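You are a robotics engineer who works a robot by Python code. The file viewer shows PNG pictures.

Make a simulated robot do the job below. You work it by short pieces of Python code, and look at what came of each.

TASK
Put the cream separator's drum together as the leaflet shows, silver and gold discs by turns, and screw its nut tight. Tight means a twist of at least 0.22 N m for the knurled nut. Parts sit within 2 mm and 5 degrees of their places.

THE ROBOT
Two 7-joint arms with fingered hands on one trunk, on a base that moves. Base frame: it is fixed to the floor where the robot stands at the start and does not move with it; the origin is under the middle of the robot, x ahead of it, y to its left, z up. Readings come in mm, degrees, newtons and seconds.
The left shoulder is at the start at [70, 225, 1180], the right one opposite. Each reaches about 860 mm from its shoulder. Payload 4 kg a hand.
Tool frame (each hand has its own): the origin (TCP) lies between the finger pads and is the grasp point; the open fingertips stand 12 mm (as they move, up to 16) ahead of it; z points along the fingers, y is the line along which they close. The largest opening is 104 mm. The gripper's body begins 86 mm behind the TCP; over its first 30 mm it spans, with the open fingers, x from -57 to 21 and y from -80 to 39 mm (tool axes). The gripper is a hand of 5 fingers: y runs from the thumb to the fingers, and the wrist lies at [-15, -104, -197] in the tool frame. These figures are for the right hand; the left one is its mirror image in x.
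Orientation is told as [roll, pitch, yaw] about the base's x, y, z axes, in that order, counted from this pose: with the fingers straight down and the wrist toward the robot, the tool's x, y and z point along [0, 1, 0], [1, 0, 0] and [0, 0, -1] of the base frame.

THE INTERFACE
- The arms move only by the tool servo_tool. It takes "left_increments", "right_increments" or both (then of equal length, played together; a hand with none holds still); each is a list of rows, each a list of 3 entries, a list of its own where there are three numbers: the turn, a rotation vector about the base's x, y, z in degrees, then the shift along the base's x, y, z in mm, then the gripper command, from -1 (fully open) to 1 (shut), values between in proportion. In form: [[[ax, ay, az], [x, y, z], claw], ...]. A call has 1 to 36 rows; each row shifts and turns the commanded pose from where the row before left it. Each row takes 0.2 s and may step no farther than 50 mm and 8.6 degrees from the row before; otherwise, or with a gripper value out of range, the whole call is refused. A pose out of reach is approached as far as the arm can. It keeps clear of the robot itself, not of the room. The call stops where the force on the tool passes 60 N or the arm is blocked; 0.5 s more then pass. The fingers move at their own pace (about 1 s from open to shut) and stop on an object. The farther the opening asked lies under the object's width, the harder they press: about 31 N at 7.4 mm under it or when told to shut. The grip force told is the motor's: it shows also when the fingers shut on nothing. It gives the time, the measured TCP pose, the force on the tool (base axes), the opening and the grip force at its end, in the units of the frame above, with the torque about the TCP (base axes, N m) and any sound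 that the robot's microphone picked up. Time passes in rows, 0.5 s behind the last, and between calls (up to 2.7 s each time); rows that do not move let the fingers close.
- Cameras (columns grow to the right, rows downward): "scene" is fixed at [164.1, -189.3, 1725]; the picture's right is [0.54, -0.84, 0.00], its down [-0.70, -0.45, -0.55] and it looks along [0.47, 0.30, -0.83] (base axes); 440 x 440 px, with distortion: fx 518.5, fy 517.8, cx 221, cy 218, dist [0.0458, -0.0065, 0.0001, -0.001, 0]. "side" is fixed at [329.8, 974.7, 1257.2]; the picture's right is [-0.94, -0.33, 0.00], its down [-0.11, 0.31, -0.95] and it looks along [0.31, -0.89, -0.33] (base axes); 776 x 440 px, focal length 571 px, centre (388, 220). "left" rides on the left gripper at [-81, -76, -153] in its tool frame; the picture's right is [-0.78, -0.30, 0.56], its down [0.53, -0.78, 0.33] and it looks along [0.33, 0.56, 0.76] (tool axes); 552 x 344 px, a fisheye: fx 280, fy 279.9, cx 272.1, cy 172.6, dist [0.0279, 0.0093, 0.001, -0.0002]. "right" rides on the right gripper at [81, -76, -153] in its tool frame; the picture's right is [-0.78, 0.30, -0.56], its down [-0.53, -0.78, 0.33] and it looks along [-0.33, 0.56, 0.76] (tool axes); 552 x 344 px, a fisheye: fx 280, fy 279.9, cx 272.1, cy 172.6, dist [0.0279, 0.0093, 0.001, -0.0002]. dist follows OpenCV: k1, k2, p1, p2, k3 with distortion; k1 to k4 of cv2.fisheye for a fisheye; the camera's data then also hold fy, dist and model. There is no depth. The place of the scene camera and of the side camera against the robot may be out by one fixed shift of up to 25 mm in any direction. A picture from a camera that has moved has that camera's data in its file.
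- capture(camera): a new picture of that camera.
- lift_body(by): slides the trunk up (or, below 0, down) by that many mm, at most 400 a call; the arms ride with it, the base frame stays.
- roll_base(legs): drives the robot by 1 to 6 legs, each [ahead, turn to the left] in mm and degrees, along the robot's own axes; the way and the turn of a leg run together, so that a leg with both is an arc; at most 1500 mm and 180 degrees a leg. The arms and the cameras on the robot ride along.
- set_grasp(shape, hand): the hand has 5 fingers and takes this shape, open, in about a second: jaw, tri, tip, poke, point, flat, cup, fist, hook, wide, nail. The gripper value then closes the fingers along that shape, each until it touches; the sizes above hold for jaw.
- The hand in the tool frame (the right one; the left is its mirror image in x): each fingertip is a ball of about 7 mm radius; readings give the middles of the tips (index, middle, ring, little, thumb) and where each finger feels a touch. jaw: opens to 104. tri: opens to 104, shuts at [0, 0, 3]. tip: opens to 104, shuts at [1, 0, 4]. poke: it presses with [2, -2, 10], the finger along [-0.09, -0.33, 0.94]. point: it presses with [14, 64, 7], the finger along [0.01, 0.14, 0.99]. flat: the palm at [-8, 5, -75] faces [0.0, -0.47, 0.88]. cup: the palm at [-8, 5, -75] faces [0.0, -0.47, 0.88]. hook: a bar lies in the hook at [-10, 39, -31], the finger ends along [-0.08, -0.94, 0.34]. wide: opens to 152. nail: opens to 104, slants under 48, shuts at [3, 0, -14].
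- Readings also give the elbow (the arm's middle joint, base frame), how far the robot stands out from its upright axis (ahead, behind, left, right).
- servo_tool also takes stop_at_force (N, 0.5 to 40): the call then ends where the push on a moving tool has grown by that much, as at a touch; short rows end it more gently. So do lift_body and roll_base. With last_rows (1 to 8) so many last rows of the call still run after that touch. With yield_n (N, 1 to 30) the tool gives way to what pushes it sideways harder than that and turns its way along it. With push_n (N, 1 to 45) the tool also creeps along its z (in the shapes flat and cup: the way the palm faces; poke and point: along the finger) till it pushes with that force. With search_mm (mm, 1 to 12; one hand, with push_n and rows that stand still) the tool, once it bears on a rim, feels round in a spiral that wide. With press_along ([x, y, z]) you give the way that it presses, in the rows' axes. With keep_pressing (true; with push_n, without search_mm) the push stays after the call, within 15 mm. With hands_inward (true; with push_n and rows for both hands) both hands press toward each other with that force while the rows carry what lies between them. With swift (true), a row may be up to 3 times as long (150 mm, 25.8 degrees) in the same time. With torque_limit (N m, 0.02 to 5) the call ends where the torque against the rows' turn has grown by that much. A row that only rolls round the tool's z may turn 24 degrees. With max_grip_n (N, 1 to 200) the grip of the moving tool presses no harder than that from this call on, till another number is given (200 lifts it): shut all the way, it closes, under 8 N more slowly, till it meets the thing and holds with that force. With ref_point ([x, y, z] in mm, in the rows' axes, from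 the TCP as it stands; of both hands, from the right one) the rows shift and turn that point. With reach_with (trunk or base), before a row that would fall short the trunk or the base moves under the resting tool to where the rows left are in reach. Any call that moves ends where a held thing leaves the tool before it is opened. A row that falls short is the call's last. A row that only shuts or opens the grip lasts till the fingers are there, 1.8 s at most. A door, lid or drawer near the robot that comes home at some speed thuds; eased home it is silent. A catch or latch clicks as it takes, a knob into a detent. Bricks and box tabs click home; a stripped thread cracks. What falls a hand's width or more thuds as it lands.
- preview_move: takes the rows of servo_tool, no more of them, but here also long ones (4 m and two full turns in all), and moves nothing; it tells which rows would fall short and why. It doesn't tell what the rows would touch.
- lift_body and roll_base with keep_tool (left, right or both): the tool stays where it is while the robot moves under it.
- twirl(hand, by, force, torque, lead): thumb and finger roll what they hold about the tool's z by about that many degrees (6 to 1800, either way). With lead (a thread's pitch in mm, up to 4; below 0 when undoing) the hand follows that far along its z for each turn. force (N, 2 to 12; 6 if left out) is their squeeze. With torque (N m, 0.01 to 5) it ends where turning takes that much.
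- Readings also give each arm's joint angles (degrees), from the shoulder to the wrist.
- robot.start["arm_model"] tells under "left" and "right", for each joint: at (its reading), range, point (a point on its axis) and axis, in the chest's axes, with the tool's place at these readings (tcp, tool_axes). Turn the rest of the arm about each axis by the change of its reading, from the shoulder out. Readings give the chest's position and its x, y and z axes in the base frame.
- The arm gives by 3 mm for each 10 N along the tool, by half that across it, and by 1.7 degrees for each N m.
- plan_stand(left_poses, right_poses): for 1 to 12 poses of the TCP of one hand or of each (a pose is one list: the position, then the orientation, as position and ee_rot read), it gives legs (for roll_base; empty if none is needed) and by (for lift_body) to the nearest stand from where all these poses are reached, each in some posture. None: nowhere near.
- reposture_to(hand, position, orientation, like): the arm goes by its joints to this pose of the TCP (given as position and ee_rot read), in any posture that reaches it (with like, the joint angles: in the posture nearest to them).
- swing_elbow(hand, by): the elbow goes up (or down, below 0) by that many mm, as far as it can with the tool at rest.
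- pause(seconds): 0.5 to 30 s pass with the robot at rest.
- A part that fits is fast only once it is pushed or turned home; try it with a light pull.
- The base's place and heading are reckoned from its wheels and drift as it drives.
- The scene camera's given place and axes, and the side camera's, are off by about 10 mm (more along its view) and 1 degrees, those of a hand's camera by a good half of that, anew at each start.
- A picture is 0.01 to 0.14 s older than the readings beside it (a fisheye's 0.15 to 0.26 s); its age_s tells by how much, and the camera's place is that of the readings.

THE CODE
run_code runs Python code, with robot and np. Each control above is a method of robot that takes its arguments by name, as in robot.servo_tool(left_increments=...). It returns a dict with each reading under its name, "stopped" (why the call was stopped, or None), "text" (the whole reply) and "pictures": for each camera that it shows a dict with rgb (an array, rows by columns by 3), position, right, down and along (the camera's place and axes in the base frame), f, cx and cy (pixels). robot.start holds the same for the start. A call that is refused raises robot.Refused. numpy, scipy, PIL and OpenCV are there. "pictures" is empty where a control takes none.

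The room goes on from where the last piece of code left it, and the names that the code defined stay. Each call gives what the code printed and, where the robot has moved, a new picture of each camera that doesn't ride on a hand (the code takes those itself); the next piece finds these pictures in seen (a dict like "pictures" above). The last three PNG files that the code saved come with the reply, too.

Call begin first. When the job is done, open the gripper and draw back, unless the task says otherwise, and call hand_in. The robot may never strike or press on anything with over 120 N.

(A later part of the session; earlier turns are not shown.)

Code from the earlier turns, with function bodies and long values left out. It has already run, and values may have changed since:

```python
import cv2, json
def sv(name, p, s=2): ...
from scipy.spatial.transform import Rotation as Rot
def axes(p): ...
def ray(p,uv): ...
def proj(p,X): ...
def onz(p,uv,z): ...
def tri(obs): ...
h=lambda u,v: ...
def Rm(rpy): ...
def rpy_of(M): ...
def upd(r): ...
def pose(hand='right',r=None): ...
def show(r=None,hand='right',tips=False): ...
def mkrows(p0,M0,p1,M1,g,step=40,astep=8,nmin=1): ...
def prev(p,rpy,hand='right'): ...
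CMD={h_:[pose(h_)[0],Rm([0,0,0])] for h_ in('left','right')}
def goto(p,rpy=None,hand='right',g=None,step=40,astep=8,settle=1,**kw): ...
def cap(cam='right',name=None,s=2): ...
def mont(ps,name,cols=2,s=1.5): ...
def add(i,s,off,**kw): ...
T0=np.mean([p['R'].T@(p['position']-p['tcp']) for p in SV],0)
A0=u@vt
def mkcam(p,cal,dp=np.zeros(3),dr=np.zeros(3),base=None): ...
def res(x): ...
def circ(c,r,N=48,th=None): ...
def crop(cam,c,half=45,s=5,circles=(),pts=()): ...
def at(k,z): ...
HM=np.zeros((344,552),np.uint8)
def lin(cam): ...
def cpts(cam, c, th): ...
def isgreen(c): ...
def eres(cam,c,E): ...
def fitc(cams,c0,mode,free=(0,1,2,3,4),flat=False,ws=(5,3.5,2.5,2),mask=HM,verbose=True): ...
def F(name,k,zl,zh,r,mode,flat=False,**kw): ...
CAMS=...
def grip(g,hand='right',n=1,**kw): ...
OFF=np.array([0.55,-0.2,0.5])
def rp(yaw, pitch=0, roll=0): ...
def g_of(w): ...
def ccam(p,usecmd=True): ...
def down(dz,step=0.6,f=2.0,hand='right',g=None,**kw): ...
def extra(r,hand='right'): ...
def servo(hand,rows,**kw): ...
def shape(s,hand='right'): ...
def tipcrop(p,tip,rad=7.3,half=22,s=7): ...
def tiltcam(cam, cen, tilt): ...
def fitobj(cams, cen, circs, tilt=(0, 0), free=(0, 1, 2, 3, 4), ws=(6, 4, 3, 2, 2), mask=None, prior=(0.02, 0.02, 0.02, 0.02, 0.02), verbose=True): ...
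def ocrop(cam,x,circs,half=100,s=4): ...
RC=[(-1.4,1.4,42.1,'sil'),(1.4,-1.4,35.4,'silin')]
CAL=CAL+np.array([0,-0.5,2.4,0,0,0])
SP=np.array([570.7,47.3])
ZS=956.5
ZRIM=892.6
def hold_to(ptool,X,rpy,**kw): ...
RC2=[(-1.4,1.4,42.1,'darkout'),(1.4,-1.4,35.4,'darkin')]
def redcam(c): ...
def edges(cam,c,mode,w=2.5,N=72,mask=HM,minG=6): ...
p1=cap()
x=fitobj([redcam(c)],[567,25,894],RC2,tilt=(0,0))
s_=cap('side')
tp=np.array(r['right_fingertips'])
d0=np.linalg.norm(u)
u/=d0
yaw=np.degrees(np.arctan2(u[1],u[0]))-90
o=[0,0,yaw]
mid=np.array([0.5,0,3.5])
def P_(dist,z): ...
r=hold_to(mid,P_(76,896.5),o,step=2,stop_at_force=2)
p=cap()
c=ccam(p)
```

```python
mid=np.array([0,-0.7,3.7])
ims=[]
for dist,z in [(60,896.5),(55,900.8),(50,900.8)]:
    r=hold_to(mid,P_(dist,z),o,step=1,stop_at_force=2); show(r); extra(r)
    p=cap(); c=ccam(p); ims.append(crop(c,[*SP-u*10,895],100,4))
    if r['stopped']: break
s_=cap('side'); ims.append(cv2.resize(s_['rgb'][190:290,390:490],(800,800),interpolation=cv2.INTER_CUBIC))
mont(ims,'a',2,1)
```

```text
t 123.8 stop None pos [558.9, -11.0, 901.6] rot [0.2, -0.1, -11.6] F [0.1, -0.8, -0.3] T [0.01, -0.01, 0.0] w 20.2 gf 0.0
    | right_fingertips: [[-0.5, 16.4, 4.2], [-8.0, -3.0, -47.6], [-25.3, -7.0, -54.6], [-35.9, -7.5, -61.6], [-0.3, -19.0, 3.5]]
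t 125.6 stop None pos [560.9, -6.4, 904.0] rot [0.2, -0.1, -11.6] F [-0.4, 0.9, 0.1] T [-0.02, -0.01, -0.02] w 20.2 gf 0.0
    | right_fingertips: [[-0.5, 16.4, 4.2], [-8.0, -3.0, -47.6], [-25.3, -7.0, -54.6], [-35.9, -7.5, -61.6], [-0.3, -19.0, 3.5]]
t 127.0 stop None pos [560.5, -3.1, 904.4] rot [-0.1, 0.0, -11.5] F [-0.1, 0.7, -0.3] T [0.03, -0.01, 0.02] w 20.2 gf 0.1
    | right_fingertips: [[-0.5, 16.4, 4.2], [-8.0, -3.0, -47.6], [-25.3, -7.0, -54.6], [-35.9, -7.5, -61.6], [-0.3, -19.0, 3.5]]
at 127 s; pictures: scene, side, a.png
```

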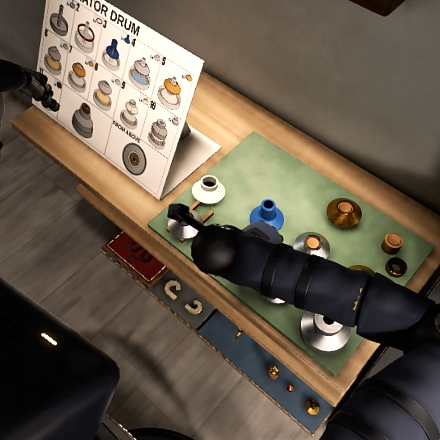

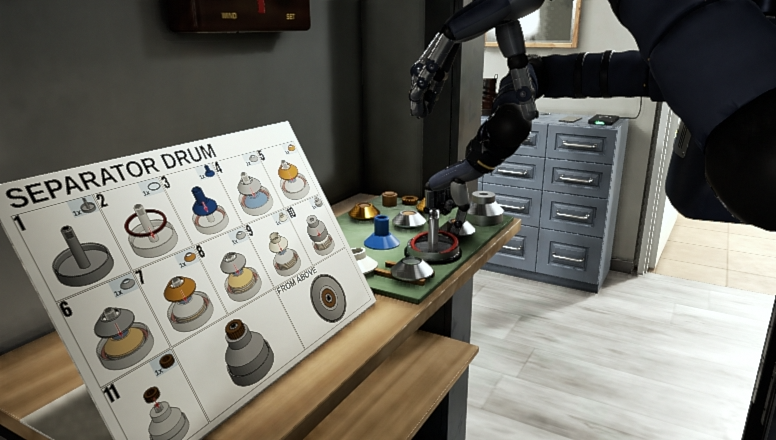

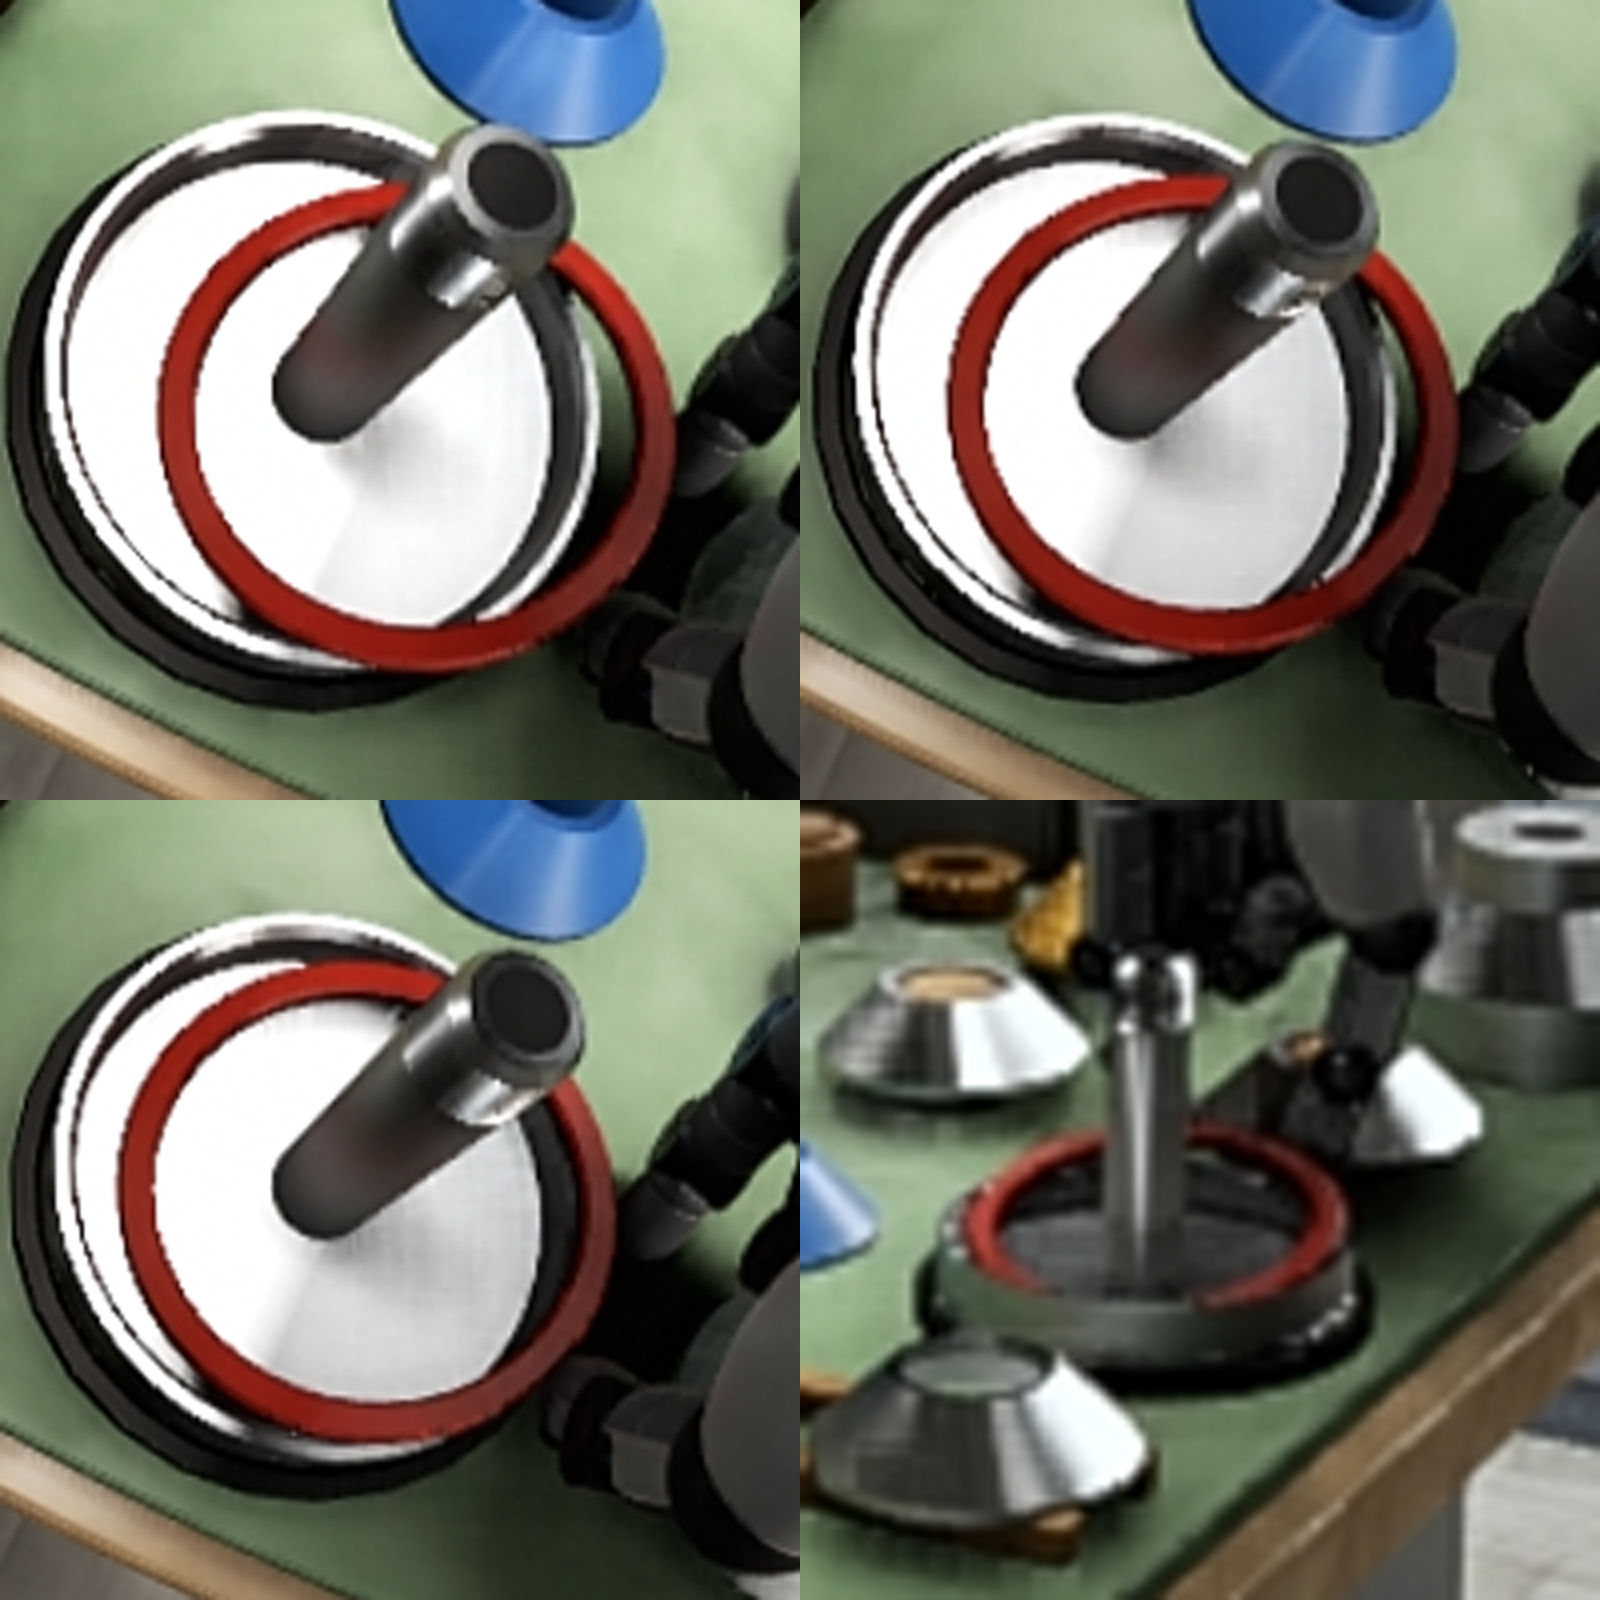

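```python
ims=[]
for dist,z in [(46,900.5),(42.5,900.5)]:
    r=hold_to(mid,P_(dist,z),o,step=0.7,stop_at_force=1.5); show(r); extra(r)
    p=cap(); c=ccam(p); ims.append(crop(c,[*SP,890],100,4))
    if r['stopped']: break
mont(ims,'a',2,1)
```

```text
t 128.8 stop None pos [562.7, 2.5, 903.8] rot [-0.1, 0.0, -11.5] F [-1.1, -0.6, -0.1] T [-0.02, 0.0, -0.01] w 20.2 gf 0.1
    | right_fingertips: [[-0.5, 16.4, 4.2], [-8.0, -3.0, -47.6], [-25.3, -7.0, -54.6], [-35.9, -7.5, -61.6], [-0.3, -19.0, 3.5]]
t 130.2 stop None pos [561.1, 4.9, 904.8] rot [-0.1, 0.0, -11.5] F [0.6, 1.0, -0.2] T [0.02, 0.0, 0.02] w 20.2 gf 0.1
    | right_fingertips: [[-0.5, 16.4, 4.2], [-8.0, -3.0, -47.6], [-25.3, -7.0, -54.6], [-35.9, -7.5, -61.6], [-0.3, -19.0, 3.5]]
at 130 s; pictures: scene, side, a.png
```

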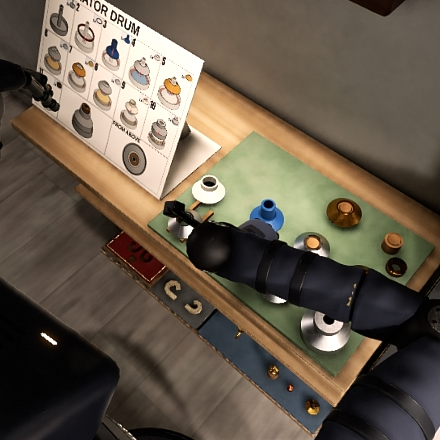

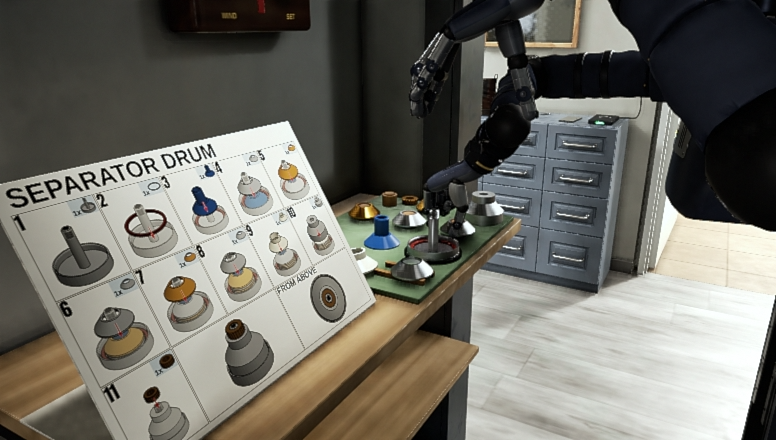

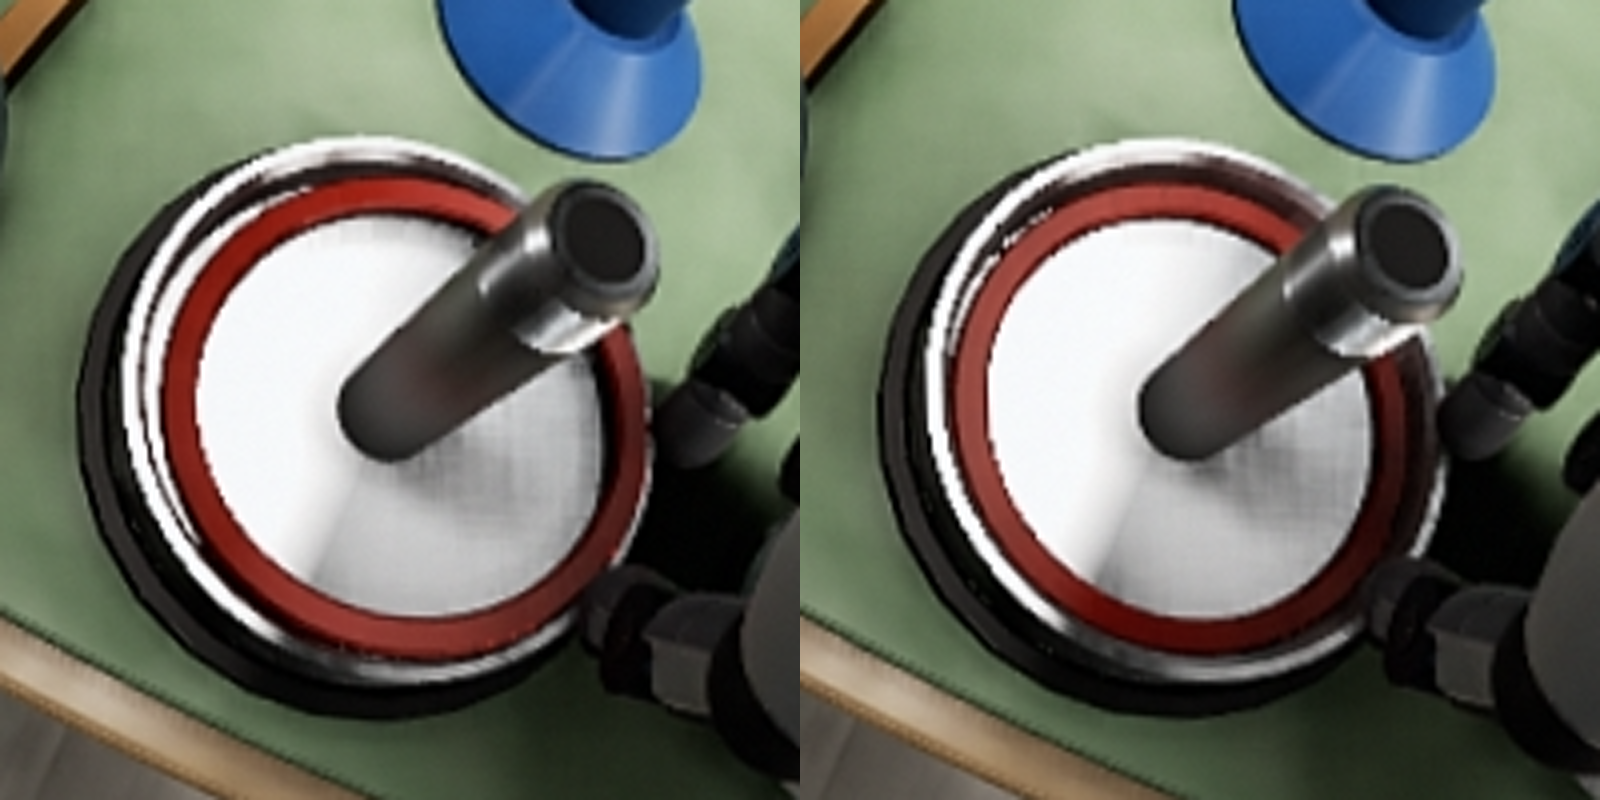

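```python
V=[c]
r=hold_to(mid,P_(55,915),o,step=8); r=hold_to(mid,P_(60,1000),o)
r=shape('tri')
for P,o_ in [([600,-30,1000],[0,0,0]),([660,20,1000],[0,0,0]),([676,28,985],[0,0,30])]:
    r=goto(P,o_,settle=2); V.append(ccam(cap()))
x=fitobj([redcam(c) for c in V],[*SP,880],[(1.4,-1.4,35.4,'darkin')],tilt=(0,0),mask=HM)
for c in V: fitc([c],[*SP,ZS,ZS,5.3],'darkin',free=(0,1),mask=None,ws=(3,2)); fitc([c],[*SP,872.1,877.3,52.1],'sil',free=(0,1),ws=(3,2))
mont([ocrop(c,x,RC,75,4) for c in V],'a',2,1)
```

```text
[570.1   48.02 887.52  -2.51   1.94] n [107, 100, 78, 120] mad 0.38
[571.68  46.81 956.5  956.5    5.3 ] n 74 views 1 mad 0.21
[571.38  47.08 872.1  877.3   52.1 ] n 42 views 1 mad 0.19
[572.04  48.58 956.5  956.5    5.3 ] n 74 views 1 mad 0.12
[571.89  48.95 872.1  877.3   52.1 ] n 61 views 1 mad 0.16
[571.28  48.25 956.5  956.5    5.3 ] n 66 views 1 mad 0.09
[571.21  48.27 872.1  877.3   52.1 ] n 42 views 1 mad 0.17
[569.94  48.3  956.5  956.5    5.3 ] n 74 views 1 mad 0.11
[569.72  48.19 872.1  877.3   52.1 ] n 44 views 1 mad 0.14
at 137 s; pictures: scene, side, a.png
```

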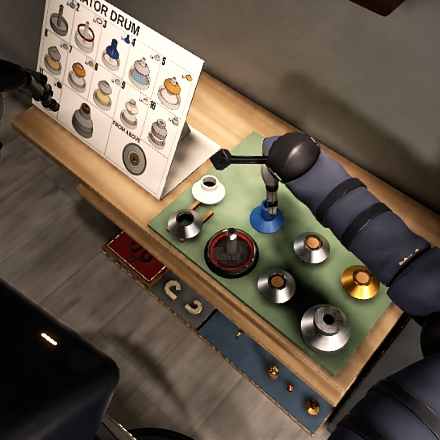

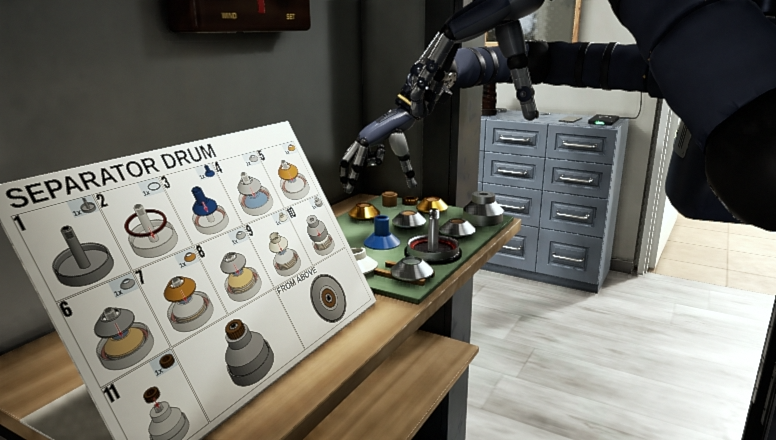

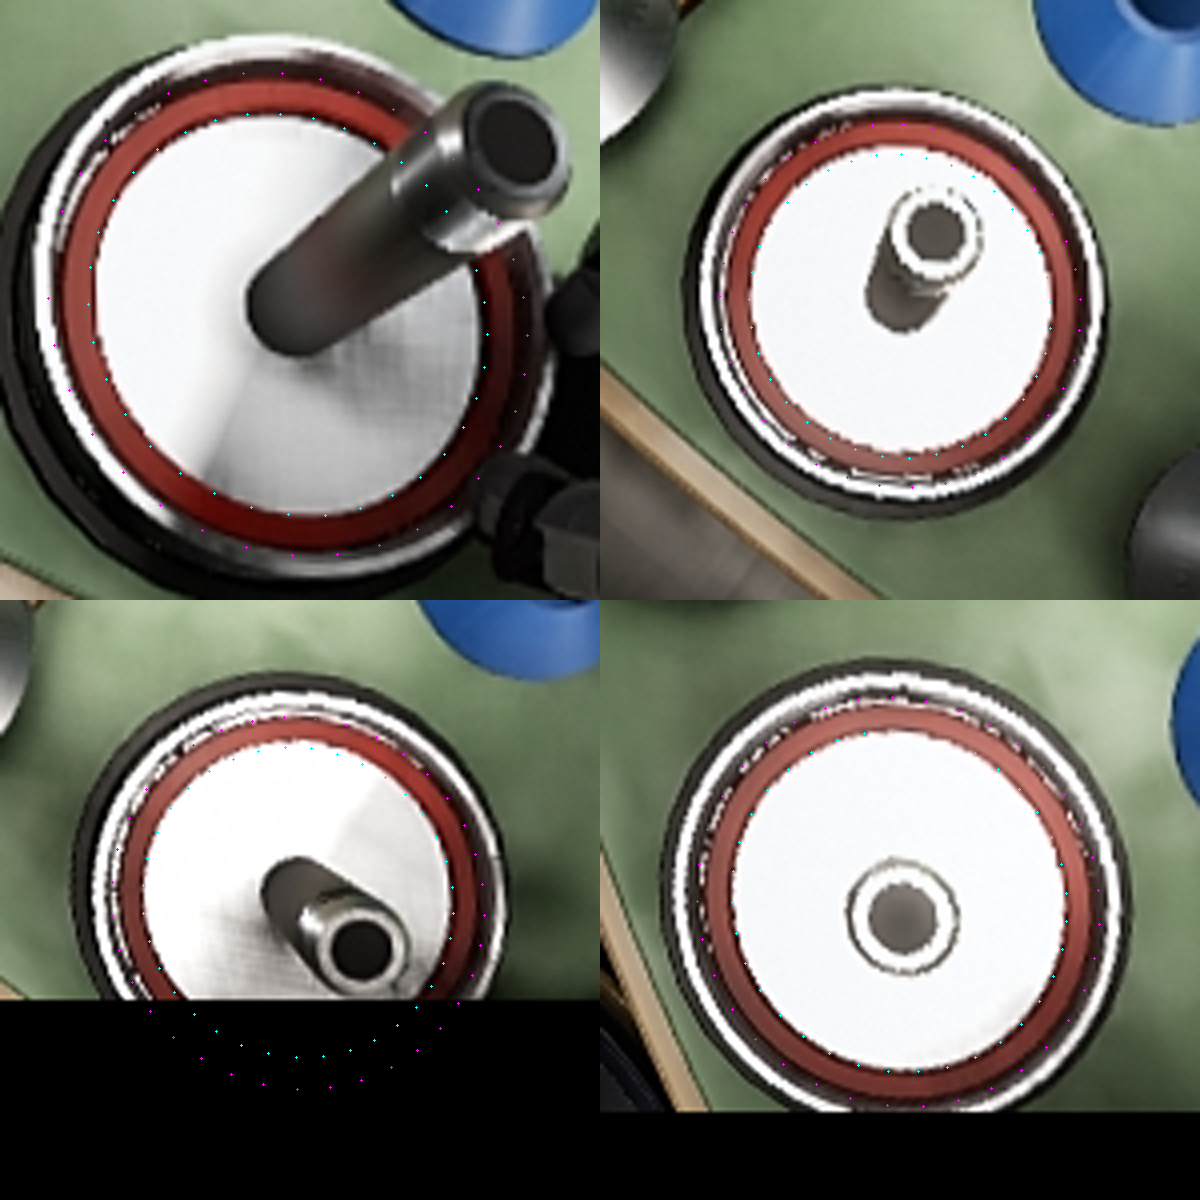

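```python
def reg(c,top=True,verbose=False):
    circs=[(872.1,877.3,52.1,'sil')]+([(ZS,ZS,5.3,'darkin')] if top else [])
    x=fitobj([c],[*SP,0],circs,free=(0,1),ws=(4,2.5,2),mask=HM if not top else None,verbose=verbose)
    q=dict(c); q['position']=c['position']-np.r_[x[:2]-SP,0]; q['shift']=x[:2]-SP; return q
VR=[reg(c) for c in V]; print([q['shift'] for q in VR])
ci=fitc(VR,[*SP,880,880,35.4],'darkout',flat=True,ws=(5,3,2,2))
ci2=fitc([redcam(c) for c in VR],[*SP,880,880,35.4],'darkin',flat=True,ws=(5,3,2,2))
co=fitc([redcam(c) for c in VR],[*SP,880,880,41.7],'darkout',flat=True,ws=(3,2,2))
x=fitobj(VR,[*ci[:3]],[(0,0,ci[4],'darkout')],mask=HM,ws=(3,2))
# bowl floor from the spindle's foot in the earlier views
old=[]
for i in (1,8,10,11): q=dict(CAMS[i]); q['position']=q['position']-[0.4,0,2.4]; old.append(reg(q))
fitc(old,[*SP,878,878,43],'darkout',flat=True,ws=(3,2,2))
mont([crop(c,[*SP,885],75,5,[((*SP,880.5),35.4),((*SP,880.5),41.7),((*SP,878),8.5)]) for c in VR[:2]],'a',2,1)
```

```text
[array([ 0.92, -0.42]), array([1.29, 1.35]), array([0.57, 0.95]), array([-0.8 ,  0.98])]
[570.6   46.88 881.42 881.42  35.64] n 264 views 4 mad 0.2
[570.44  46.86 883.14 883.14  35.84] n 262 views 4 mad 0.2
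[570.7   46.72 885.97 885.97  41.62] n 250 views 4 mad 0.39
[570.61  46.85 881.64   0.91   0.94] n [109, 120, 84, 120] mad 0.15
[570.79  47.29 880.38 880.38  42.63] n 230 views 4 mad 0.17
at 137 s; pictures: a.png
```

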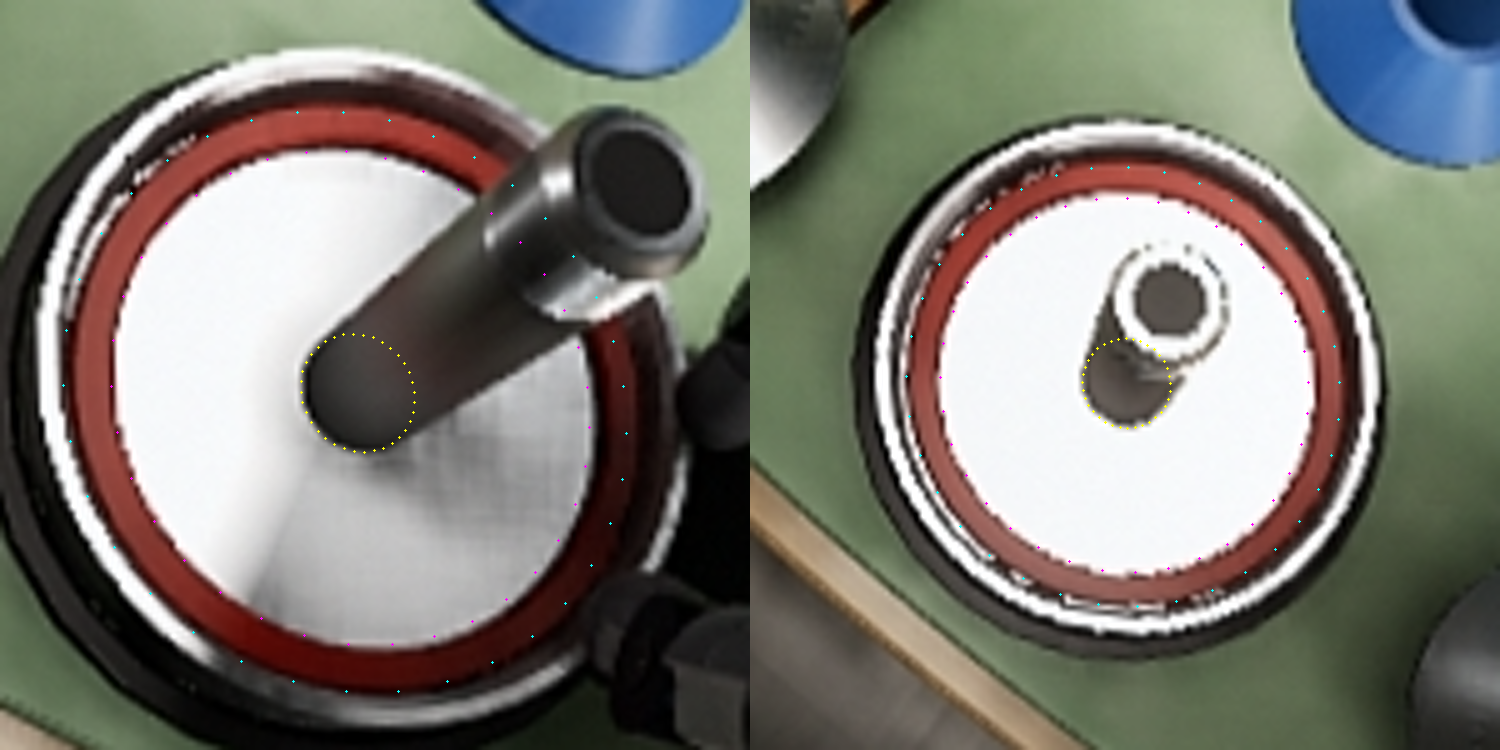

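```python
BL=np.array([675.6,28.3])
BC=[(871.3,874.1,34.1,'sil'),(924,924,9.46,'darkin')]
r=goto([*(BL-OFF[:2]-[1,0]),960],[0,0,0],g=0.05,settle=2); show(r)
p=cap(); c=ccam(p); x=fitobj([c],[*BL,0],BC,free=(0,1),ws=(4,2,2))
r=goto([*(BL-OFF[:2]-[1,0]),916],step=12,settle=2); show(r); extra(r)
p=cap(); c=ccam(p); x=fitobj([c],[*BL,0],BC,free=(0,1),ws=(4,2,2))
sv('a',crop(c,[*BL,905],90,4,[((*BL,924),9.46),((*BL,924),12),((*BL,894),13),((*BL,872),34)]),1)
```

```text
t 138.7 stop None pos [674.3, 28.7, 960.3] rot [-0.2, 0.0, 0.2] F [0.0, 1.2, 0.9] T [0.0, 0.01, 0.02] w 48.1 gf 0.1
[675.61  29.2    0.     0.     0.  ] n [86, 120] mad 0.1
t 140.0 stop None pos [675.6, 28.8, 916.1] rot [-0.2, 0.0, 0.2] F [0.5, 0.9, -0.9] T [0.03, 0.02, -0.01] w 48.4 gf 0.1
    | right_mean force: [0.17, -0.1, -0.24]
    | right_fingertips: [[8.2, 32.4, 4.7], [-9.4, 30.9, 3.6], [-25.3, -7.0, -54.6], [-36.3, -8.4, -62.4], [0.4, -33.2, 2.5]]
[675.92  28.76   0.     0.     0.  ] n [72, 119] mad 0.12
at 140 s; pictures: scene, side, a.png
```

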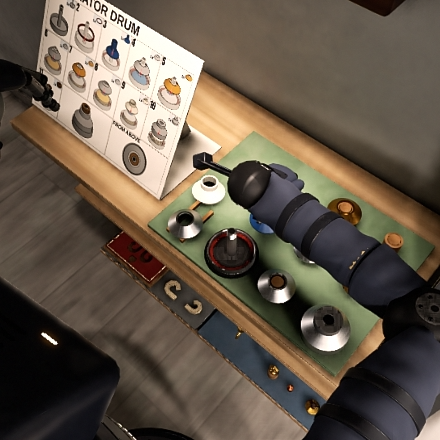

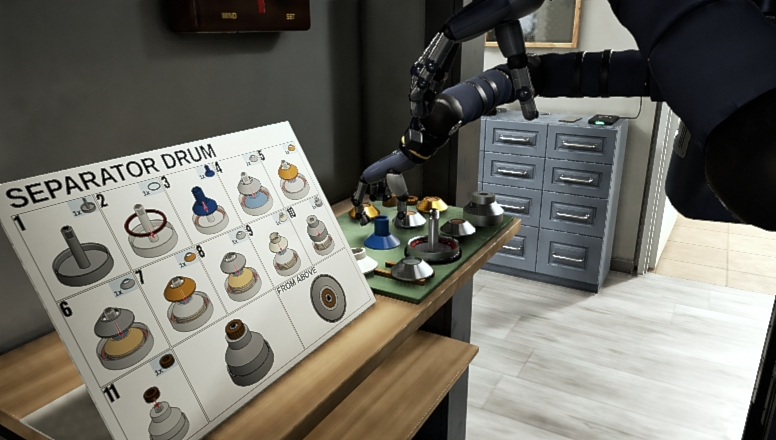

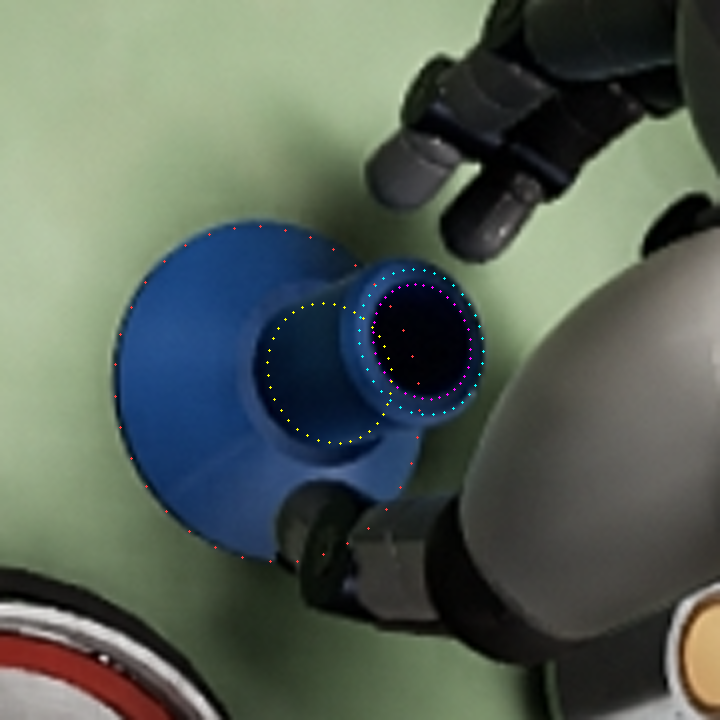

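```python
r=grip(0.35,n=2); r=grip(1,n=3,max_grip_n=7.5); show(r); extra(r)
BC=[(0,2.3,34.1,'sil'),(52,52,9.46,'darkin')]
def inhand(p,cen,circs,tilt=(0,0),**kw):
    c=ccam(p); x=fitobj([c],cen,circs,tilt=tilt,**kw)
    Rr=axes(c).T@Rot.from_rotvec(CAL[3:6],degrees=True).as_matrix()@A0; tcp=c['position']-Rr@(T0+CAL[:3])
    pt=Rr.T@(x[:3]-tcp); ax=Rr.T@Rot.from_rotvec([x[3],x[4],0],degrees=True).apply([0,0,1.])
    print('  in tool',pt,'axis',np.degrees(ax[:2])); return c,x,pt,ax
p=cap(); c,x,pt,ax=inhand(p,[*BL,872],BC)
r=goto(CMD['right'][0]+[0,0,20],step=5,settle=2); show(r); extra(r)
p=cap(); c,x,pt,ax=inhand(p,x[:3]+[0,0,20],BC)
sv('a',ocrop(c,x,BC,90),1)
```

```text
t 143.2 stop None pos [675.5, 28.7, 916.3] rot [-0.2, 0.0, 0.2] F [-0.3, 0.3, 0.4] T [0.01, 0.01, -0.01] w 20.4 gf 6.4
    | right_mean force: [-0.23, 0.06, 0.23]
    | right_fingertips: [[8.8, 17.0, 3.8], [-7.9, 16.9, 4.4], [-23.7, -6.0, -62.6], [-35.6, -6.4, -69.4], [0.8, -19.0, 3.4]]
    | right_touch: [[6.0, 12.0, 3.5], [-5.8, 12.2, 3.6], -, -, [-0.7, -13.1, 3.1]]
[675.88  29.05 872.44  -0.17  -0.09] n [76, 117] mad 0.11
  in tool [ 0.64  0.82 43.93] axis [ 0.04 -0.09]
t 144.5 stop None pos [673.9, 28.0, 936.0] rot [-0.2, 0.0, 0.2] F [-0.1, 1.0, 0.0] T [0.0, -0.02, 0.02] w 19.8 gf 7.9
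    | right_mean force: [-0.34, 0.06, -0.77]
    | right_fingertips: [[8.8, 17.0, 3.8], [-8.0, 17.1, 4.2], [-25.3, -4.5, -64.7], [-37.3, -6.5, -70.3], [0.8, -19.0, 3.4]]
    | right_touch: [[6.9, 11.9, 4.3], [-6.7, 12.0, 4.0], -, -, [0.0, -13.9, 2.7]]
[675.28  27.5  891.78  -1.08  -0.05] n [46, 104] mad 0.09
  in tool [-0.58  0.94 44.44] axis [ 0.93 -0.05]
at 145 s; pictures: scene, side, a.png
```

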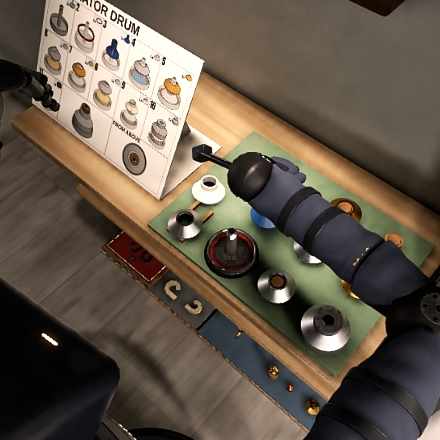

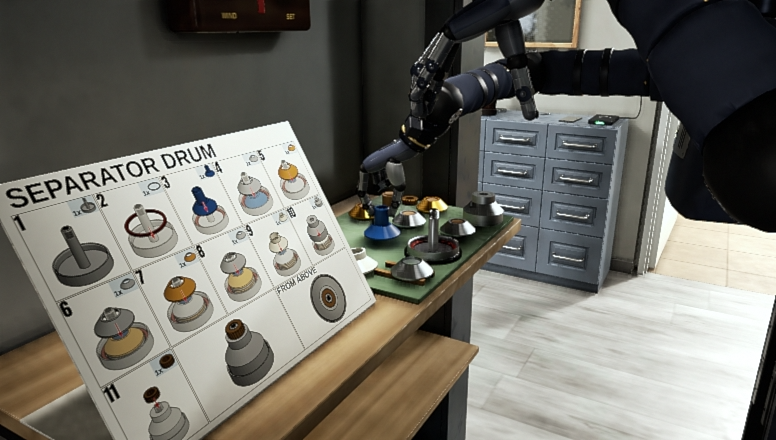

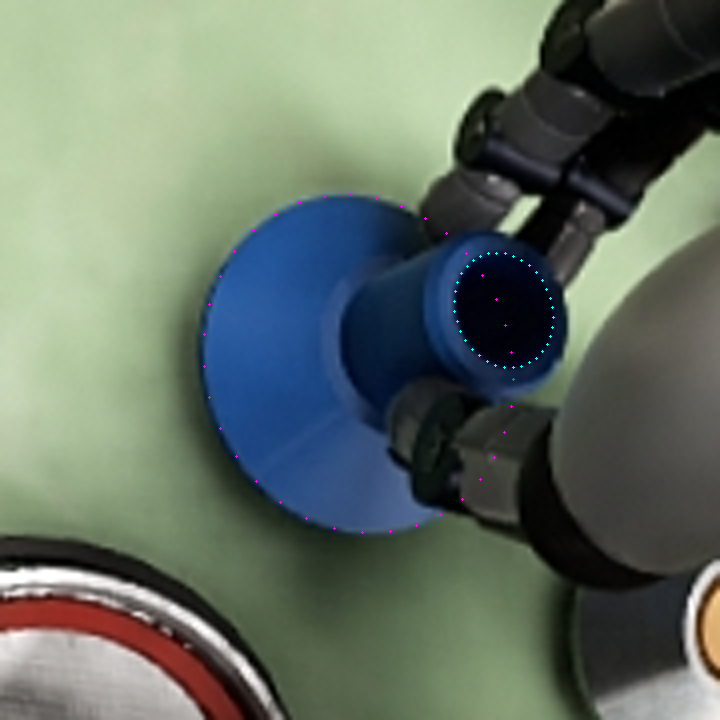

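```python
pt=np.array([-0.3,0.9,44.3]); o=[0,0,0]
r=goto(CMD['right'][0]+[0,0,85],step=20)
r=hold_to(pt,[*SP,975],o,step=20); r=hold_to(pt,[*SP,962],o,step=6,settle=2); show(r); extra(r)
p=cap(); c=ccam(p); q=reg(c,top=False,verbose=True); print('shift',q['shift'])
BC2=[(0,2.3,34.1,'edge'),(52,52,9.46,'darkin')]
def bluecam(c):
    q=dict(c); a=cv2.GaussianBlur(c['rgb'].astype(float),(0,0),0.5); v=np.clip((a[...,2]-a[...,0]-10)/(a[...,2]+25)*300,0,120)
    q['rgb']=np.repeat(v[...,None],3,2).astype(np.uint8); q.pop('lin',None); q['minG']=25; return q
x=fitobj([q],[*SP,962],BC2,ws=(3,2,2),tilt=(-0.9,0)); print('offset',x[:2]-SP)
sv('a',crop(q,[*SP,950],100,4,[(x[:3],34.1),((*SP,877),52.1),((*SP,ZRIM),46.3)]),1)
s_=cap('side'); sv('b',s_['rgb'][150:280,370:500],6)
```

```text
t 148.6 stop None pos [569.8, 47.5, 1007.3] rot [0.1, 0.3, 0.0] F [-0.4, -0.1, -1.4] T [0.03, -0.02, -0.05] w 19.8 gf 7.6
    | right_mean force: [0.12, 0.21, -1.11]
    | right_fingertips: [[8.8, 17.0, 3.8], [-8.0, 17.1, 4.2], [-25.3, -4.5, -64.7], [-37.3, -6.5, -70.3], [0.8, -19.0, 3.4]]
    | right_touch: [[7.3, 11.8, 4.1], [-6.8, 12.1, 4.0], -, -, [0.1, -13.6, 3.5]]
[571.22  46.93   0.     0.     0.  ] n [69] mad 0.12
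shift [ 0.52 -0.37]
[570.05  47.39 962.06  -0.65   0.2 ] n [82, 89] mad 0.16
offset [-0.65  0.09]
at 149 s; pictures: scene, side, a.png, b.png
```

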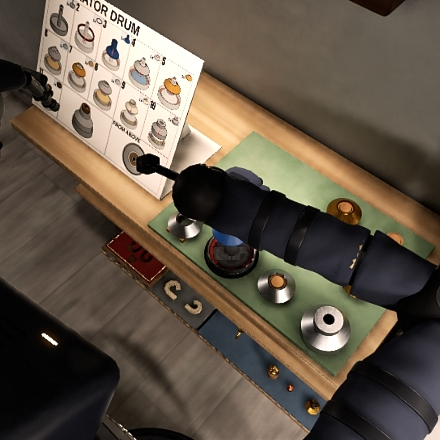

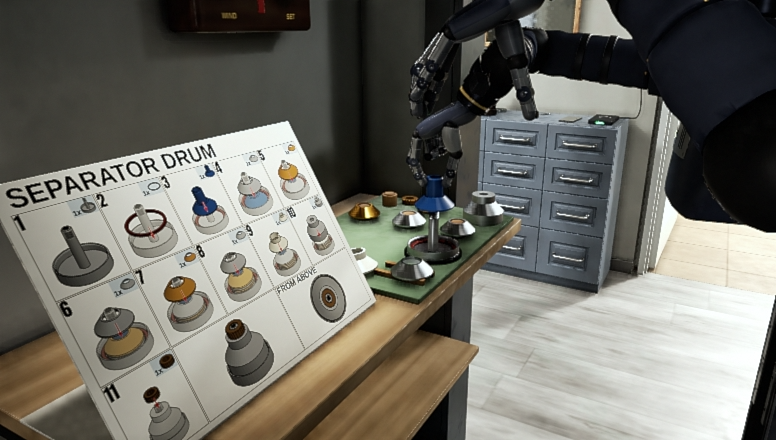

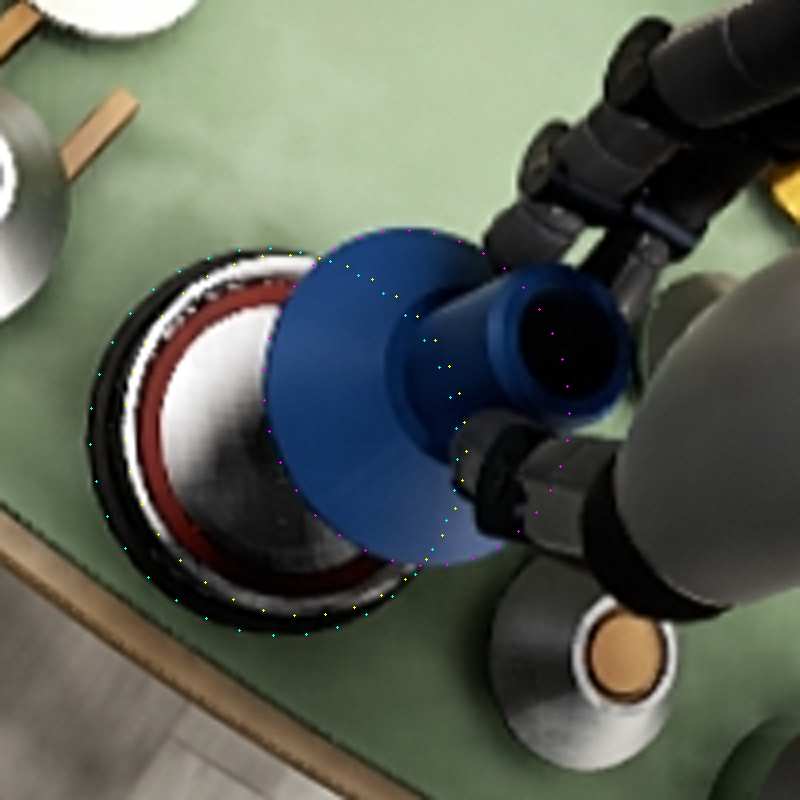

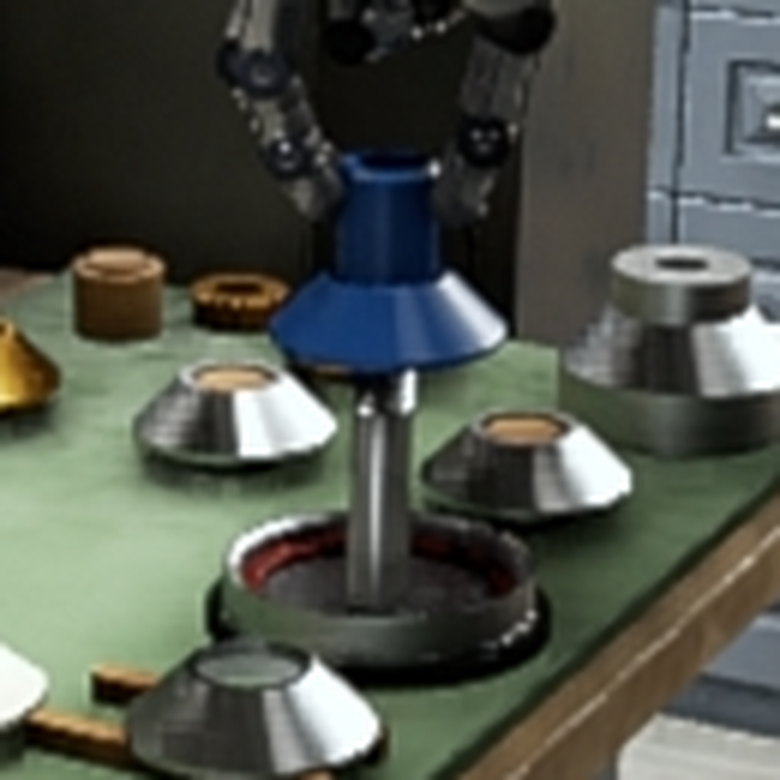

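```python
r=goto(CMD['right'][0]+[0.5,0,0],step=1,settle=0)
r=down(36,1.0,2.5); show(r); extra(r)
if not r['stopped']:
    r=down(38,1.5,2.5); show(r); extra(r)
p=cap(); c=ccam(p); sv('a',crop(c,[*SP,920],100,4),1)
```

```text
t 156.4 stop None pos [569.5, 46.9, 970.9] rot [0.1, 0.3, 0.0] F [0.7, 0.1, -0.8] T [0.0, 0.01, 0.02] w 21.8 gf 7.6
    | right_fingertips: [[8.2, 16.7, 4.5], [-8.7, 17.4, 2.5], [-25.3, -4.5, -64.7], [-37.3, -6.5, -70.3], [0.8, -19.0, 3.4]]
    | right_touch: [[5.9, 11.9, 3.9], [-7.0, 11.7, 3.3], -, -, [1.0, -14.4, 3.2]]
t 161.9 stop None pos [570.0, 47.6, 933.3] rot [0.1, 0.3, 0.0] F [0.4, 0.1, -0.9] T [0.01, -0.01, -0.04] w 21.7 gf 8.1
    | right_fingertips: [[8.2, 16.7, 4.5], [-8.9, 15.7, 3.2], [-25.3, -4.5, -64.7], [-37.3, -6.5, -70.3], [0.8, -19.0, 3.4]]
    | right_touch: [[6.3, 12.9, 4.3], [-7.1, 11.7, 2.5], -, -, [0.5, -13.6, 3.0]]
at 162 s; pictures: scene, side, a.png
```

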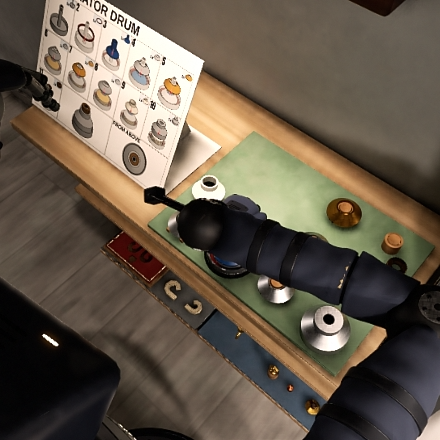

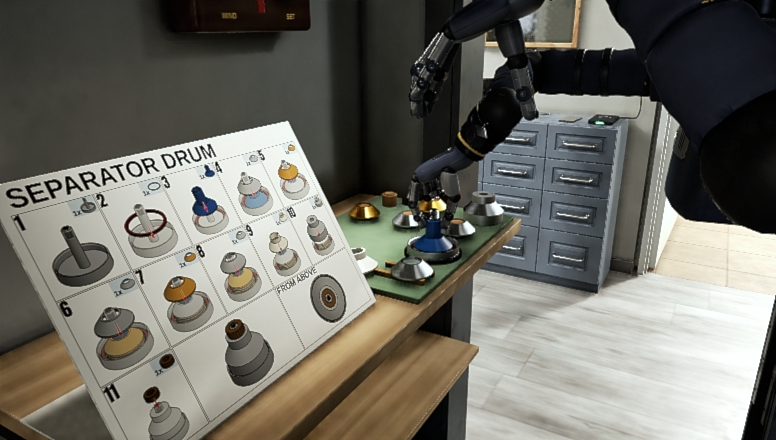

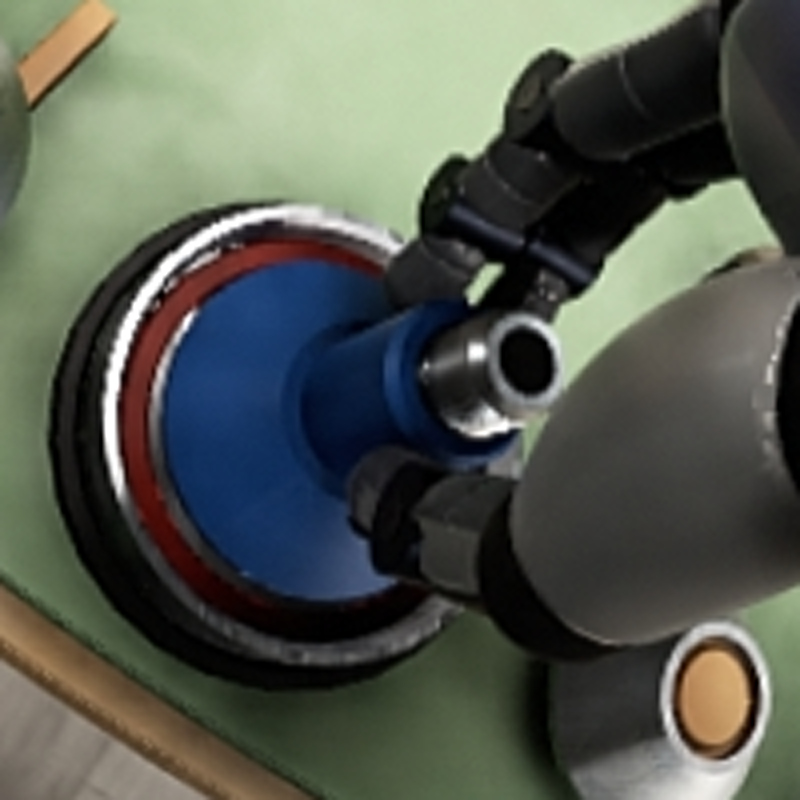

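```python
r=down(16,0.6,2.5); show(r); extra(r)
r=upd(robot.pause(seconds=0.6)); show(r); extra(r)
p=cap(); c=ccam(p); q=reg(c,top=True,verbose=True)
x=fitobj([q],[*SP,879],BC2,ws=(3,2,2))
sv('a',crop(q,[*SP,910],100,4,[((*SP,881),34.1),((*SP,931),9.46)]),1)
```

```text
t 165.5 stop stopped in row 16 (right hand): the force on the tool changed by as much as was asked; the commanded pose now lies on the row's line, as far along as the tool got pos [568.8, 46.5, 926.1] rot [0.1, 0.3, 0.0] F [1.0, 0.0, 1.1] T [-0.01, 0.0, 0.02] w 21.2 gf 7.0
    | right_fingertips: [[8.6, 16.1, 3.6], [-8.9, 15.7, 3.2], [-25.3, -4.5, -64.7], [-37.3, -6.5, -70.3], [-0.4, -20.2, 2.8]]
    | right_touch: [[6.9, 12.1, 3.9], [-7.2, 12.2, 3.5], -, -, [0.0, -13.6, 3.9]]
    | stopped in row 16 (right hand): the force on the tool changed by as much as was asked; the commanded pose now lies on the row's line, as far along as the tool got
t 166.1 stop None pos [568.8, 46.5, 926.0] rot [0.1, 0.3, 0.0] F [0.0, -1.0, 1.2] T [-0.02, 0.01, -0.02] w 21.2 gf 7.8
    | right_mean force: [0.2, -0.42, 1.29]
    | right_fingertips: [[8.6, 16.1, 3.6], [-8.9, 15.7, 3.2], [-25.3, -4.5, -64.7], [-37.3, -6.5, -70.3], [-0.4, -20.2, 2.8]]
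    | right_touch: [[7.2, 12.1, 3.9], [-6.5, 12.4, 3.6], -, -, [-0.3, -13.2, 2.9]]
[571.86  45.88   0.     0.     0.  ] n [76, 120] mad 0.36
[569.5   48.58 882.93  -1.9    0.45] n [91, 38] mad 0.62
at 166 s; pictures: scene, side, a.png
```

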